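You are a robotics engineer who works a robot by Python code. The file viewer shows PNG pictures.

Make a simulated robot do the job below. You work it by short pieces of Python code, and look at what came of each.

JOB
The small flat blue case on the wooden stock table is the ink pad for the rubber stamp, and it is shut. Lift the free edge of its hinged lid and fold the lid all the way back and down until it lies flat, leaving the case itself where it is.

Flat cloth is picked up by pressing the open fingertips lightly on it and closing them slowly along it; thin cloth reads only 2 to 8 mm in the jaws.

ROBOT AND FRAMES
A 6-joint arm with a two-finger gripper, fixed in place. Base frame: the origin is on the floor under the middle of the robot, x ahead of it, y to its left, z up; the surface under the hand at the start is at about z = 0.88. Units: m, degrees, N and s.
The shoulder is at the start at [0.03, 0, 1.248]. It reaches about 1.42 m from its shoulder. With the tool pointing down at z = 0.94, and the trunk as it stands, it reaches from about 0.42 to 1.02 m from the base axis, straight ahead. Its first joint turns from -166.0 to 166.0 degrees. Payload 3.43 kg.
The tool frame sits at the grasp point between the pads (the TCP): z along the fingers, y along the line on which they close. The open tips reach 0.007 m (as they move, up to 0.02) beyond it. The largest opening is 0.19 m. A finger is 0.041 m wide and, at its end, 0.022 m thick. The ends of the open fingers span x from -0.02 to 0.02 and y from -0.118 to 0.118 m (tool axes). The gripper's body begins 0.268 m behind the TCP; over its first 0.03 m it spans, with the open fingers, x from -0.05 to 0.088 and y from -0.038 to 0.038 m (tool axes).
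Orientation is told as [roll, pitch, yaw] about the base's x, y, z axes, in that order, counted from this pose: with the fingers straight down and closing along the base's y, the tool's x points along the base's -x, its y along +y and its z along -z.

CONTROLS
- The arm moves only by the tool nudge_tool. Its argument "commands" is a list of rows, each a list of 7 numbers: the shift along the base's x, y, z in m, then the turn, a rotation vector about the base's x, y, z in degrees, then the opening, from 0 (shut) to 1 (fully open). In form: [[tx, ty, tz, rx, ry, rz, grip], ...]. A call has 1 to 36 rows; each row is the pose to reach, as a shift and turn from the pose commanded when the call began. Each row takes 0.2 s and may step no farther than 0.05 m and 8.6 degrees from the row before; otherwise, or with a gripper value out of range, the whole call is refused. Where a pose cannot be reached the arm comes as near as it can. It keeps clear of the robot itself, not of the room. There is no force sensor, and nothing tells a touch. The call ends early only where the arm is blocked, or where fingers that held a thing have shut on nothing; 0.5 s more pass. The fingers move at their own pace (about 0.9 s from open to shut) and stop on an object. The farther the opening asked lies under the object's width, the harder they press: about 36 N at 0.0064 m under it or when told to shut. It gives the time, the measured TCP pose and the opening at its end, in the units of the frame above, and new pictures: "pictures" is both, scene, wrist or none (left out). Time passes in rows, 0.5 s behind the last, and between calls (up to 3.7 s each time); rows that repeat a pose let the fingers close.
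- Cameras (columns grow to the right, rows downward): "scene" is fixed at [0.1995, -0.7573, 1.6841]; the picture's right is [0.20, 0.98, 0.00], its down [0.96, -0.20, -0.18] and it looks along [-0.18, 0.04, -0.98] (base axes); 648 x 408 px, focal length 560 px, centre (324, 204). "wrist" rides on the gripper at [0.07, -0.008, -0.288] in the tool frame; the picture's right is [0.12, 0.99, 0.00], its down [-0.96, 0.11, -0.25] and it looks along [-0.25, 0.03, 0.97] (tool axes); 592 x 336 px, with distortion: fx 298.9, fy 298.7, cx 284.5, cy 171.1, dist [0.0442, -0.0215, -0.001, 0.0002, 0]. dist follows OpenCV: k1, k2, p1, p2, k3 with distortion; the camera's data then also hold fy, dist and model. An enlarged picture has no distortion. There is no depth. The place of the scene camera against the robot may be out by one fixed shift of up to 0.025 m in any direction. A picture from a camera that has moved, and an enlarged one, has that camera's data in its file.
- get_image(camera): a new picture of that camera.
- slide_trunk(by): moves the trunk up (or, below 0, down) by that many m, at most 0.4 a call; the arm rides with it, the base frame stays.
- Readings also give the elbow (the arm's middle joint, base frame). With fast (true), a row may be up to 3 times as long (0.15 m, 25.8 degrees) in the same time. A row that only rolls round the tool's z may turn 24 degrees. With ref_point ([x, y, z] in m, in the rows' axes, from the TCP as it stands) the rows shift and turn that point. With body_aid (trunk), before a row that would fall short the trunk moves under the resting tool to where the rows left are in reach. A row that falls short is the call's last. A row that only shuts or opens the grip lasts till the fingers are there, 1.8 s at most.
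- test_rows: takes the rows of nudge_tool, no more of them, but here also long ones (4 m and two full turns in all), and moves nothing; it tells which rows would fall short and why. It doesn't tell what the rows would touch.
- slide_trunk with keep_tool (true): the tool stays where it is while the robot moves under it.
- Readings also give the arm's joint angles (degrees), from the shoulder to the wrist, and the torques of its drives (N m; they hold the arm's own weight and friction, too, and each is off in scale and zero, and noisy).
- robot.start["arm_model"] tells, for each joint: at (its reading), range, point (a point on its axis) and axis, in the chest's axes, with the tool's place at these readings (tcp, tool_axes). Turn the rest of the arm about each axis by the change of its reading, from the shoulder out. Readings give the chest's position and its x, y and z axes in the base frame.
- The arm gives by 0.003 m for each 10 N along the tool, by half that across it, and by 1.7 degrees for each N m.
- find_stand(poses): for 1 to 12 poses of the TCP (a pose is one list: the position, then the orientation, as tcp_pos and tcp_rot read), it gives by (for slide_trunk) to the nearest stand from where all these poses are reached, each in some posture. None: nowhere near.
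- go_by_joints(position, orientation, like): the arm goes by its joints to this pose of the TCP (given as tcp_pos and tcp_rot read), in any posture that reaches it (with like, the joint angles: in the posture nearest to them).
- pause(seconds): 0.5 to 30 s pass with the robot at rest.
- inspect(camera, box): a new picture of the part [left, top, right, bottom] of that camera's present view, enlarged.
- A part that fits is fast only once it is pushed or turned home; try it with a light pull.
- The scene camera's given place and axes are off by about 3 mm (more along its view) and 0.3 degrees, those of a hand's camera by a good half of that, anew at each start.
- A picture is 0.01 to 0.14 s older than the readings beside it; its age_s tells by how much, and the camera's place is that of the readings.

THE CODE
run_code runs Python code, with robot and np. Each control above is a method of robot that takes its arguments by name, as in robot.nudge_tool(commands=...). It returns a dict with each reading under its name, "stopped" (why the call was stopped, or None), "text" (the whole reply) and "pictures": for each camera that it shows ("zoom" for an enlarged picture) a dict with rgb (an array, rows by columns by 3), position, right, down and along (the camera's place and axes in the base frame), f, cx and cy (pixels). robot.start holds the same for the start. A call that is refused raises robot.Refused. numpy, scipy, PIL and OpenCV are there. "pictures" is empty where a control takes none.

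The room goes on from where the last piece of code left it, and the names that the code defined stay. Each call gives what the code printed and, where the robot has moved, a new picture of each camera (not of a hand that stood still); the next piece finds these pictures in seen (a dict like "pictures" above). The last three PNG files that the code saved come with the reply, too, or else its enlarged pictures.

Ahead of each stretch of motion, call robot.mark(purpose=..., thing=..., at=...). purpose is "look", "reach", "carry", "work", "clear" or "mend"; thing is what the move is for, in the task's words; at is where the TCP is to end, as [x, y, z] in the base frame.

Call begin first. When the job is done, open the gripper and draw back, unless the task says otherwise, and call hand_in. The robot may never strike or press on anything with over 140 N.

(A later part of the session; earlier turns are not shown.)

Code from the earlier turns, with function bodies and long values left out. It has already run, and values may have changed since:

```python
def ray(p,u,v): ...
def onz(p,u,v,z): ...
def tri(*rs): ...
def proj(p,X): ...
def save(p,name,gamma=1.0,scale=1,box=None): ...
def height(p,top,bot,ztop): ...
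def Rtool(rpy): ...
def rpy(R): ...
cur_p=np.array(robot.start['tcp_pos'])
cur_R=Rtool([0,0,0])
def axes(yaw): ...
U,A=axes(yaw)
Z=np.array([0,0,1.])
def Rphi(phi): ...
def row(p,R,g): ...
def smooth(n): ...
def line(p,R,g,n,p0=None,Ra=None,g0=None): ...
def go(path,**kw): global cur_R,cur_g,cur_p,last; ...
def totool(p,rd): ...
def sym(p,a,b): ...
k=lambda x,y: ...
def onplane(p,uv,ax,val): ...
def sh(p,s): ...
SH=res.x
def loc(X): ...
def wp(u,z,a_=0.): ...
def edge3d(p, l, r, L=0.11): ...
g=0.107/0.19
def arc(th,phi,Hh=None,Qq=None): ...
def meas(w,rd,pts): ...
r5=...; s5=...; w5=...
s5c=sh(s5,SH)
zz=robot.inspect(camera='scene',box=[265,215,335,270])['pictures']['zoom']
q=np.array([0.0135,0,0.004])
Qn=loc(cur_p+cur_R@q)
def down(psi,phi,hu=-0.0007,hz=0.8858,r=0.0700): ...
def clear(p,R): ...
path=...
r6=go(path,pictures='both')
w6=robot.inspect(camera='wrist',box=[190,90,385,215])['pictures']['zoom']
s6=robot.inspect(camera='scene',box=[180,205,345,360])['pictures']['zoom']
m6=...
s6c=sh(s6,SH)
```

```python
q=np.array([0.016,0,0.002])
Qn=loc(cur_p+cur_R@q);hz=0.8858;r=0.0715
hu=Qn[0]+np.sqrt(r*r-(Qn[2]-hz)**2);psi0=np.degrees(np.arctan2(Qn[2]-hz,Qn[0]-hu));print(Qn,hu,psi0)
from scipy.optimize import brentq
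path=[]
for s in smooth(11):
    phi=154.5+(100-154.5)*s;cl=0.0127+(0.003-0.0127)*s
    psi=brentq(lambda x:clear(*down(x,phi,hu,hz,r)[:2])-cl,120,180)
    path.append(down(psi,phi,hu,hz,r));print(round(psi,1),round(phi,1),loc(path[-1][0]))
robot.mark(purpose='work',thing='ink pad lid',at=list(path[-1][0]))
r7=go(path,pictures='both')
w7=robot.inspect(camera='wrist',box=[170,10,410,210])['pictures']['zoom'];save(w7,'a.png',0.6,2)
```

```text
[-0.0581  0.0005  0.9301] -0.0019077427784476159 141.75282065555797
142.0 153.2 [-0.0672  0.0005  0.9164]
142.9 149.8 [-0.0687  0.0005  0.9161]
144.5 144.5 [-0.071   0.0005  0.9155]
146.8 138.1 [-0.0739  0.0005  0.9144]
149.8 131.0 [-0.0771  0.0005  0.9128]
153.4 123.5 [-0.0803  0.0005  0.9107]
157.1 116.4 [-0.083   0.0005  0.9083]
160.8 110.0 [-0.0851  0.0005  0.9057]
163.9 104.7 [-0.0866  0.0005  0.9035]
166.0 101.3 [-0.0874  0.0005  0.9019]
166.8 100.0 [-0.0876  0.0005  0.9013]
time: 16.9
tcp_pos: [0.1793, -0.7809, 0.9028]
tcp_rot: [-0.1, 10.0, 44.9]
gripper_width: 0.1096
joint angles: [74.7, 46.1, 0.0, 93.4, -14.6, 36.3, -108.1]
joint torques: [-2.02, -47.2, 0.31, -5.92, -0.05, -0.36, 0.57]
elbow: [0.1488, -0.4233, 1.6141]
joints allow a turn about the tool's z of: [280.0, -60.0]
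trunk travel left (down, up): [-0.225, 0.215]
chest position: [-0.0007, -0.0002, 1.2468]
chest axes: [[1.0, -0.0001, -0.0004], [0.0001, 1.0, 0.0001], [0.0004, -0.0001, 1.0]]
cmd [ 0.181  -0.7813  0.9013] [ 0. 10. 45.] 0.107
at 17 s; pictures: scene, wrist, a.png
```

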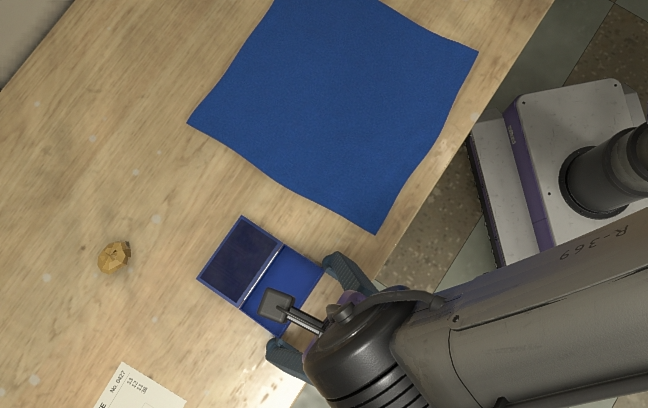

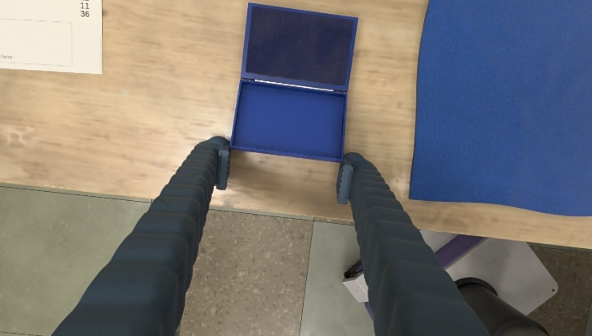

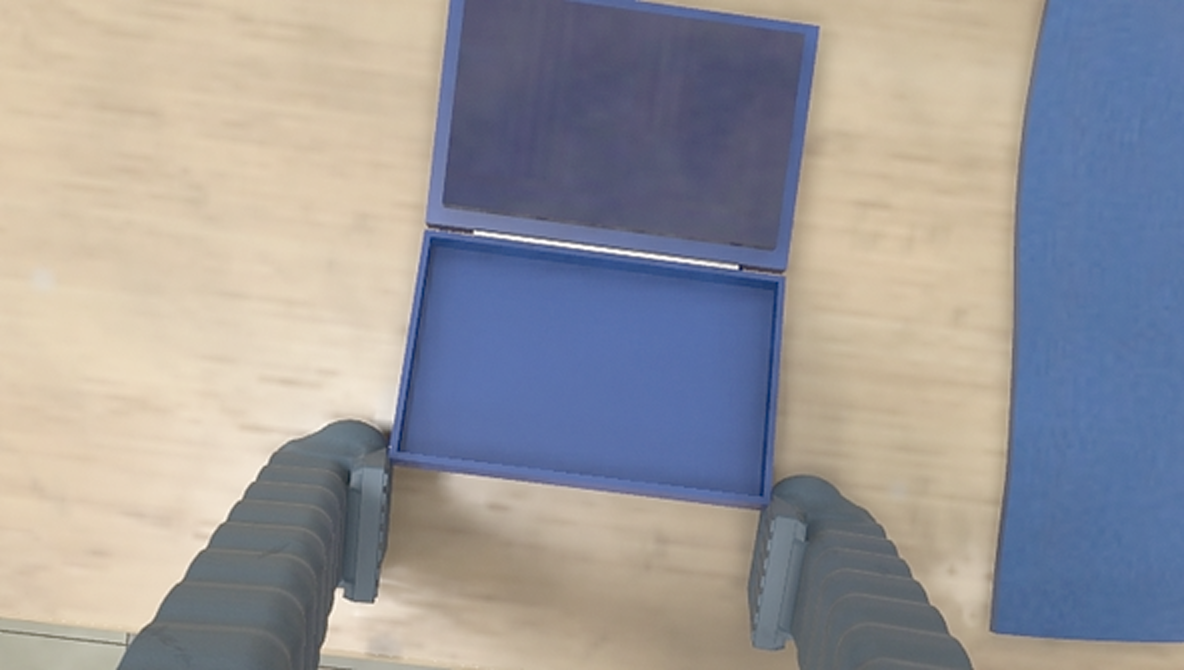

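```python
m7=meas(w7,r7,{'fs':((391,457),(769,501)),'hs':((425,231),(786,278))})
p0=cur_p.copy()
path=[(p0,cur_R,0.118/0.19),(p0+0.001*Z,cur_R,0.126/0.19),(p0+0.010*Z,cur_R,0.130/0.19),(p0+0.022*Z,cur_R,0.130/0.19),(p0+0.028*Z,cur_R,0.130/0.19)]
robot.mark(purpose='clear',thing='ink pad lid',at=list(path[-1][0]))
r8=go(path,pictures='both')
w8=robot.inspect(camera='wrist',box=[215,70,365,185])['pictures']['zoom'];save(w8,'a.png',0.6,2)
s8=robot.inspect(camera='scene',box=[180,205,345,360])['pictures']['zoom'];save(s8,'b.png',0.6,2)
```

```text
fs tool [ 0.0154  0.0004 -0.0012] 0.0001 case [-0.0718  0.0024  0.9066]
hs tool [0.0791 0.0006 0.0286] 0.0003 case [-0.0039  0.0027  0.8883]
time: 18.5
tcp_pos: [0.1799, -0.78, 0.9323]
tcp_rot: [-0.1, 10.1, 44.9]
gripper_width: 0.1298
joint angles: [74.7, 44.2, 0.0, 92.8, -14.0, 38.7, -109.0]
joint torques: [-0.22, -45.96, 2.03, -7.65, -0.3, -0.28, 0.43]
elbow: [0.1458, -0.4135, 1.6256]
joints allow a turn about the tool's z of: [280.0, -60.0]
trunk travel left (down, up): [-0.225, 0.215]
chest position: [-0.0008, 0.0, 1.2469]
chest axes: [[1.0, -0.0001, -0.0003], [0.0001, 1.0, 0.0], [0.0003, 0.0, 1.0]]
cmd [ 0.181  -0.7813  0.9293] [ 0. 10. 45.] 0.13
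at 19 s; pictures: scene, wrist, a.png, b.png
```

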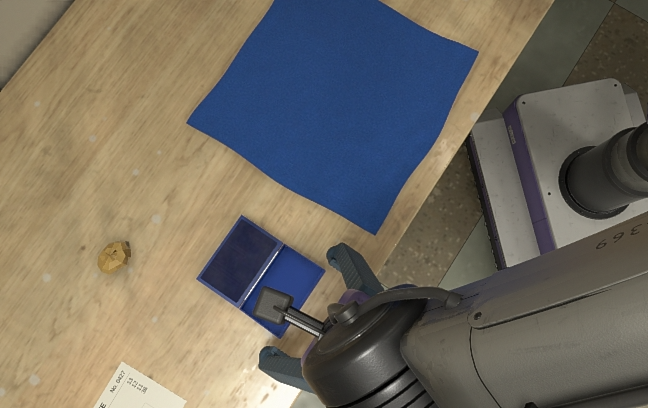

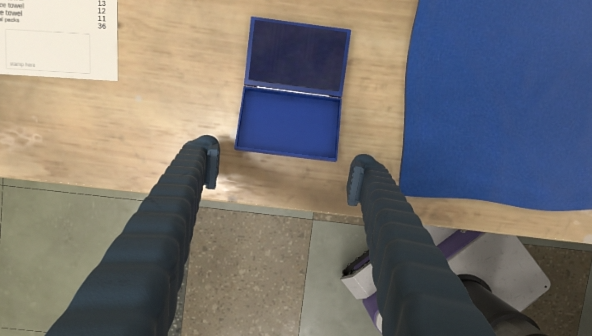

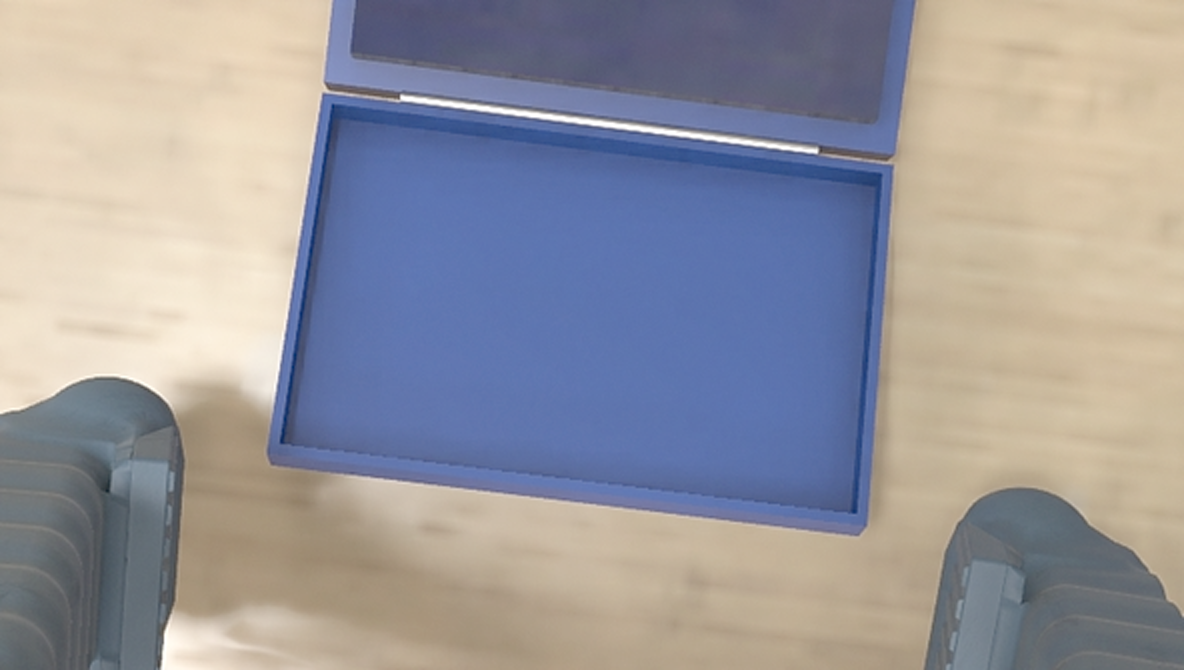

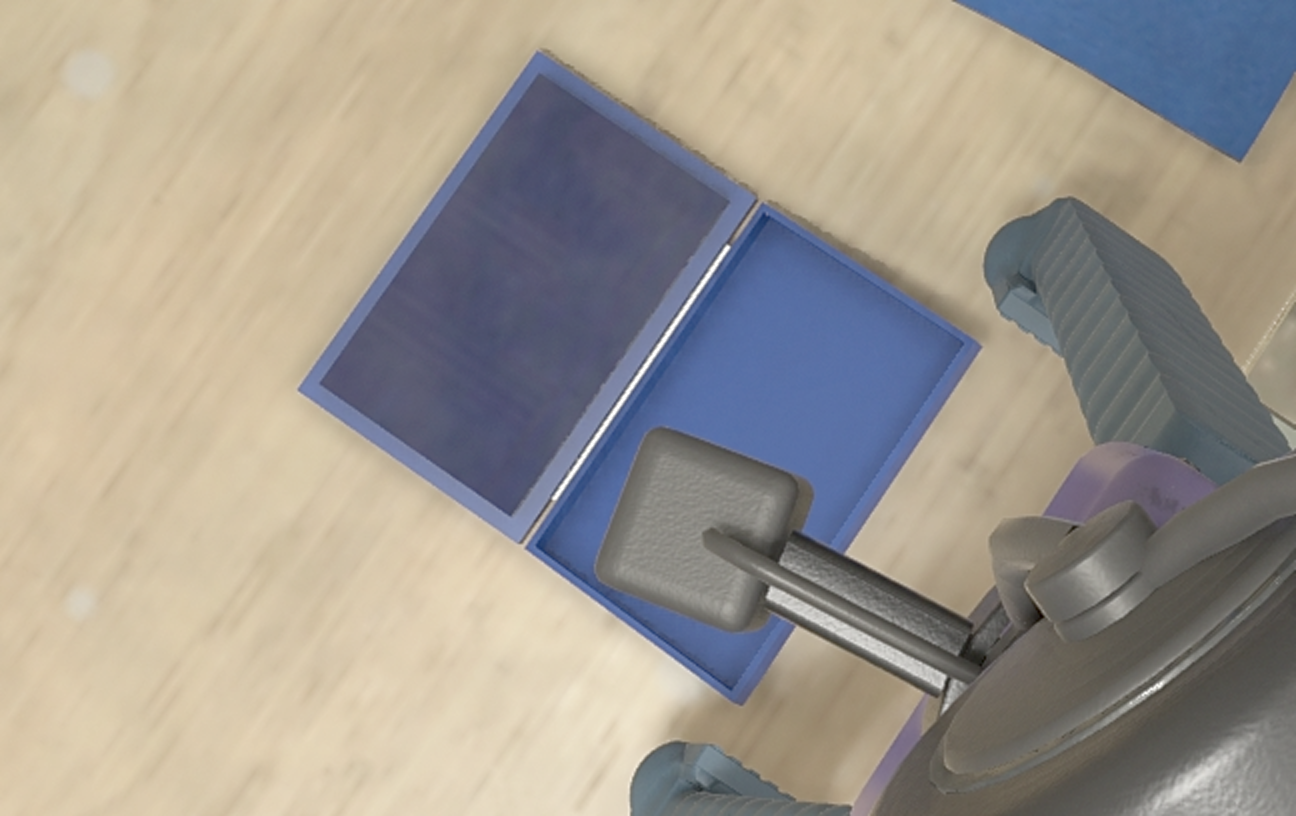

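```python
m8=meas(w8,r8,{'fs':((268,453),(868,525)),'hs':((323,94),(893,167))})
print(clear(cur_p,cur_R))
```

```text
fs tool [0.0099 0.0006 0.0244] 0.0001 case [-0.0738  0.0027  0.9101]
hs tool [0.0737 0.0007 0.0575] 0.0002 case [-0.0052  0.0029  0.8887]
0.031000000000000028
at 19 s; pictures: none, as the robot has not moved
```

```python
R=cur_R;a_=0.0015;gp=0.06/0.19
path=[(wp(-0.085,0.932,a_),R,0.11/0.19),(wp(-0.080,0.934,a_),R,0.08/0.19),(wp(-0.076,0.933,a_),R,gp),(wp(-0.0752,0.929,a_),R,gp),
      (wp(-0.0758,0.924,a_),R,gp),(wp(-0.0771,0.918,a_),R,gp),(wp(-0.078,0.912,a_),R,gp),(wp(-0.0784,0.907,a_),R,gp),(wp(-0.0785,0.9038,a_),R,gp)]
robot.mark(purpose='work',thing='ink pad lid',at=list(path[-1][0]))
r9=go(path,pictures='both')
w9=robot.inspect(camera='wrist',box=[200,0,380,200])['pictures']['zoom'];save(w9,'a.png',0.6,2)
s9=robot.inspect(camera='scene',box=[180,205,345,360])['pictures']['zoom'];save(s9,'b.png',0.6,2)
```

```text
time: 20.6
tcp_pos: [0.1722, -0.786, 0.9062]
tcp_rot: [0.0, 10.1, 44.9]
gripper_width: 0.0594
joint angles: [75.2, 46.2, 0.0, 92.6, -14.6, 37.0, -108.8]
joint torques: [-0.68, -44.72, 0.8, -5.78, -0.16, -0.19, 0.34]
elbow: [0.1431, -0.4281, 1.6088]
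joints allow a turn about the tool's z of: [280.0, -60.0]
trunk travel left (down, up): [-0.225, 0.215]
chest position: [-0.0008, 0.0, 1.2469]
chest axes: [[1.0, -0.0001, -0.0002], [0.0001, 1.0, -0.0001], [0.0002, 0.0001, 1.0]]
cmd [ 0.1738 -0.7871  0.9038] [ 0. 10. 45.] 0.06
at 21 s; pictures: scene, wrist, a.png, b.png
```

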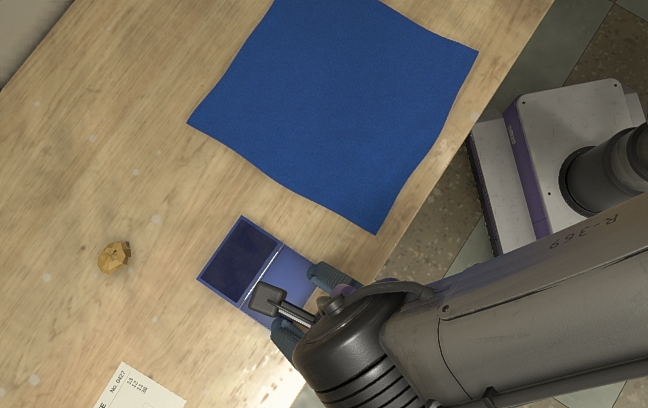

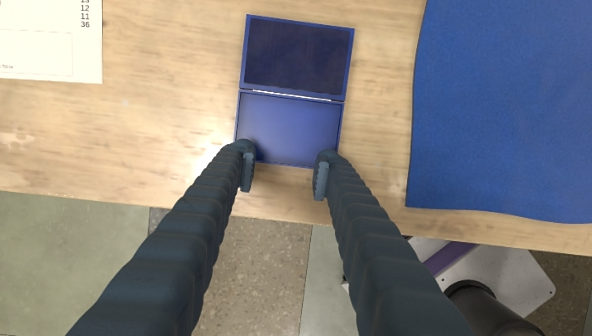

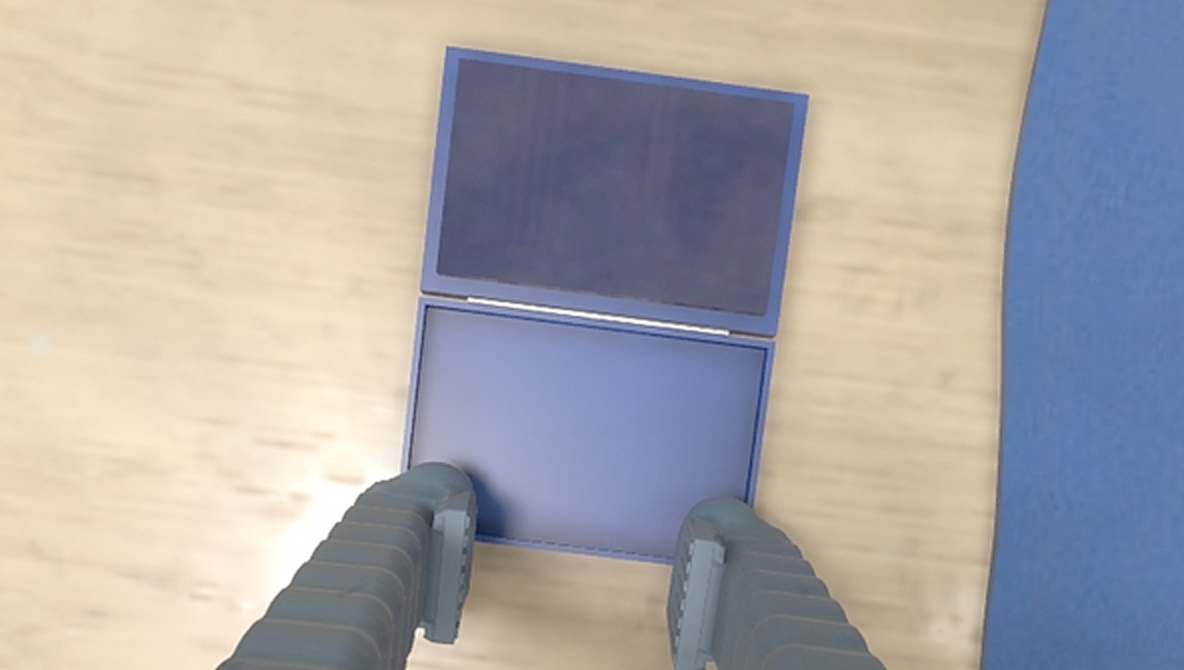

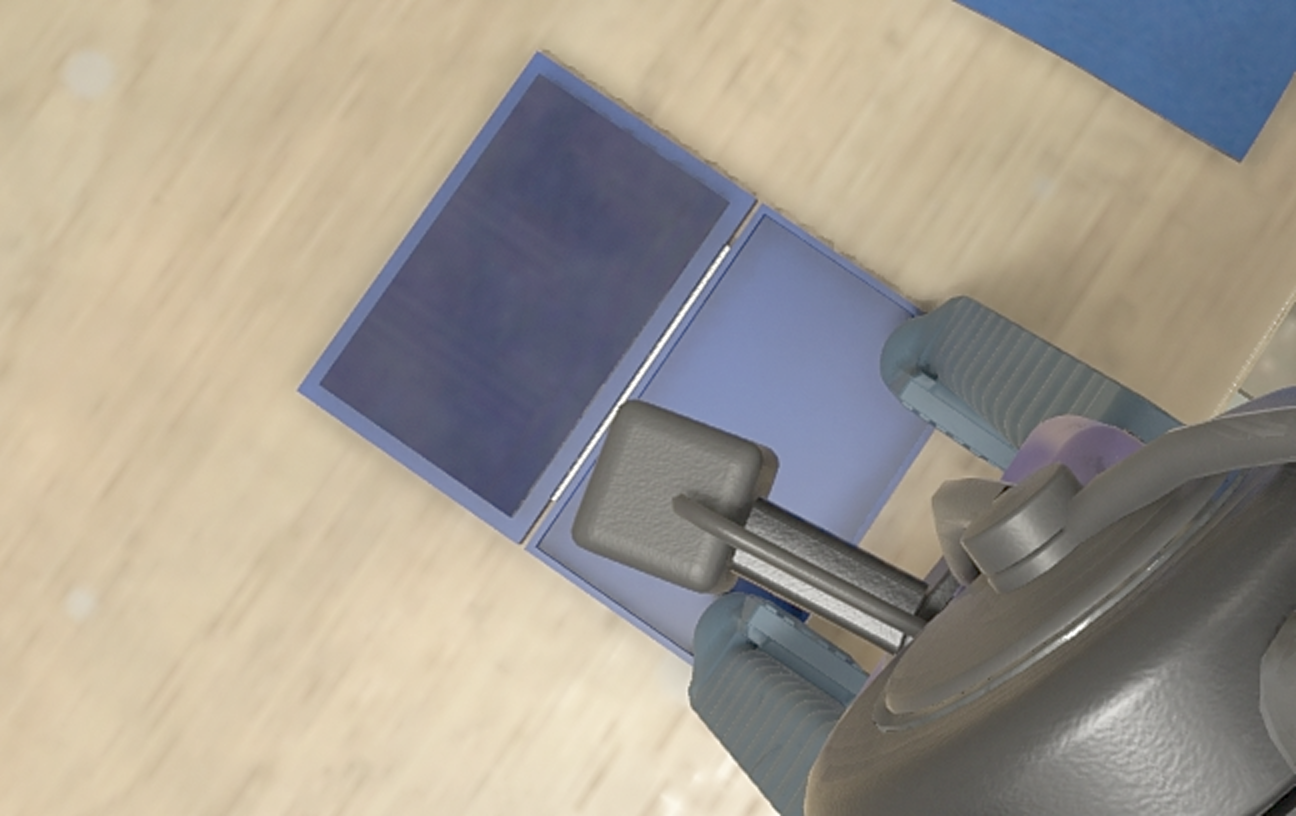

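```python
m9=meas(w9,r9,{'bf':((447,46),(809,95)),'bh':((421,291),(776,334)),'hs':((419,297),(775,343)),'near':((402,461),(753,503))})
zn=(np.array(r9['tcp_pos'])+Rtool(r9['tcp_rot'])@m9['near'])[2]
if zn<0.891:
    Pend=cur_p+0.15*Z-0.03*U
    robot.mark(purpose='clear',thing='ink pad lid',at=list(Pend))
    path=line(Pend,cur_R,1.0,8)
    gs=[gp,gp,gp+0.08,gp+0.22,gp+0.38,gp+0.53,0.95,1.0]
    path=[(p_,R_,g_) for (p_,R_,_),g_ in zip(path,gs)]
    r10=go(path,pictures='both')
    w10=robot.inspect(camera='wrist',box=[235,50,350,175])['pictures']['zoom'];save(w10,'a.png',0.6,2)
    s10=robot.inspect(camera='scene',box=[180,205,345,360])['pictures']['zoom'];save(s10,'b.png',0.6,2)
```

```text
bf tool [ 0.1427 -0.0002  0.0441] 0.0002 case [0.0701 0.0035 0.8878]
bh tool [ 0.0716 -0.0005  0.0328] 0.0001 case [-0.0019  0.0031  0.8865]
hs tool [ 0.0693 -0.0007  0.031 ] 0.0003 case [-0.0044  0.0029  0.8878]
near tool [ 0.0201 -0.0008  0.0235] 0.0001 case [-0.0542  0.0026  0.8866]
time: 22.6
tcp_pos: [0.1921, -0.7645, 1.057]
tcp_rot: [-0.2, 9.8, 45.1]
gripper_width: 0.1894
joint angles: [73.4, 35.9, 0.0, 90.3, -11.4, 49.6, -111.4]
joint torques: [1.47, -42.23, 0.8, -9.81, -0.36, -0.19, 0.38]
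elbow: [0.1314, -0.3509, 1.6818]
joints allow a turn about the tool's z of: [280.0, -60.0]
trunk travel left (down, up): [-0.225, 0.215]
chest position: [-0.0005, -0.0001, 1.2468]
chest axes: [[1.0, 0.0, -0.0005], [0.0, 1.0, 0.0], [0.0005, 0.0, 1.0]]
cmd [ 0.195  -0.7659  1.0538] [ 0. 10. 45.] 0.19
at 23 s; pictures: scene, wrist, a.png, b.png
```

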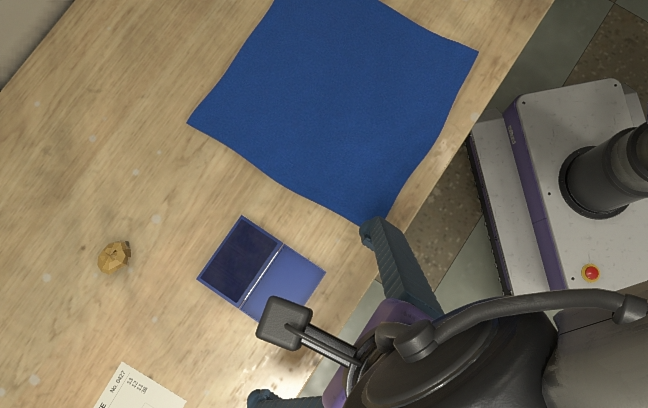

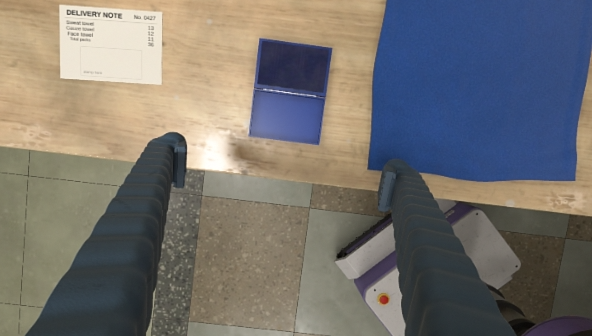

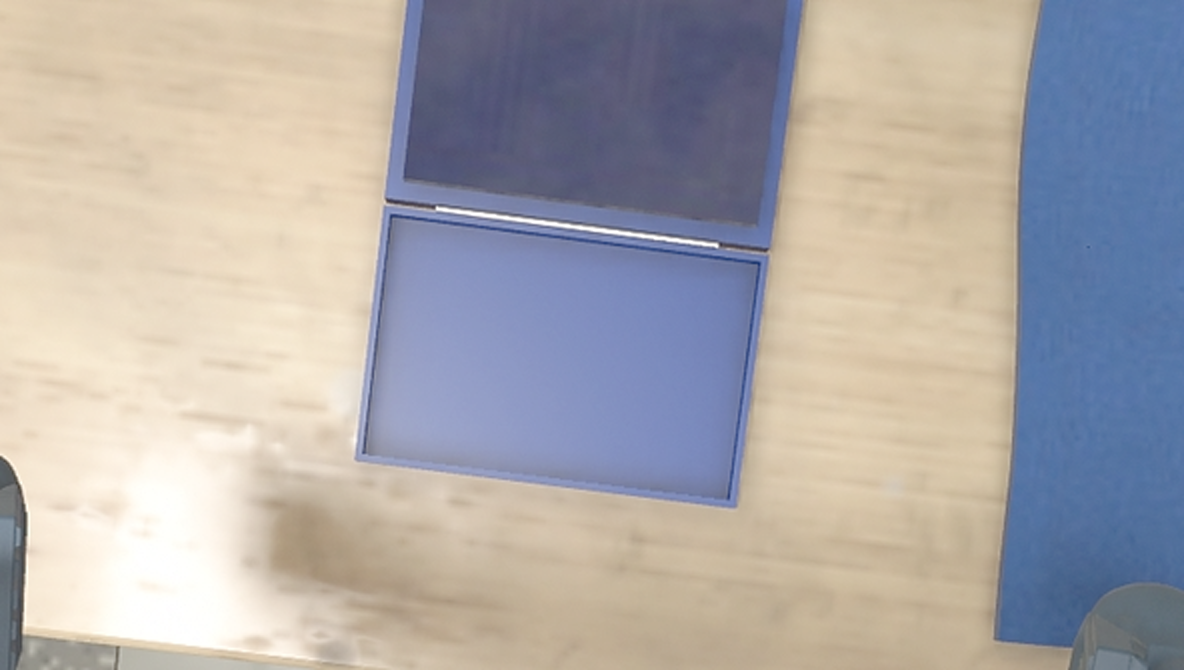

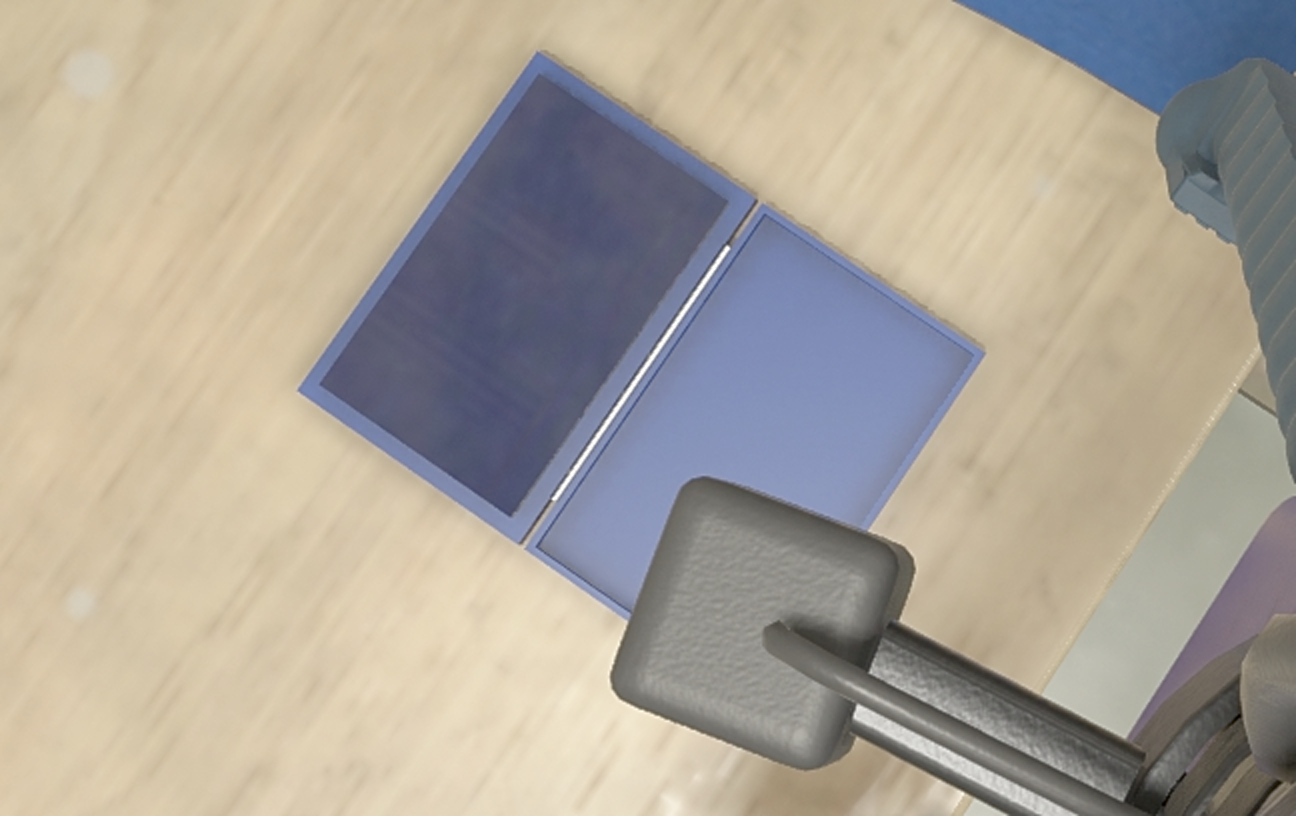

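```python
m10=meas(w10,r10,{'hs':((384,206),(768,255)),'fs':((355,460),(736,507))})
sc=sh(s10,SH)
for n,uv in {'FR':(540,51),'HR':(757,200),'HL':(520,543),'FL':(298,390),'lid':(985,353)}.items(): print(n,loc(onz(sc,uv[0]/2,uv[1]/2,0.888)))
```

```text
hs tool [ 0.0731 -0.0008  0.1847] 0.0002 case [-0.0039  0.0029  0.8874]
fs tool [ 0.0023 -0.0011  0.1707] 0.0002 case [-0.076   0.0028  0.8892]
FR [0.0689 0.0576 0.888 ]
HR [-0.0031  0.0566  0.888 ]
HL [-0.0022 -0.0527  0.888 ]
FL [ 0.07   -0.0526  0.888 ]
lid [-0.0767  0.0563  0.888 ]
at 23 s; pictures: none, as the robot has not moved
```

Request:
hand_in()

```text
Handed in.
```

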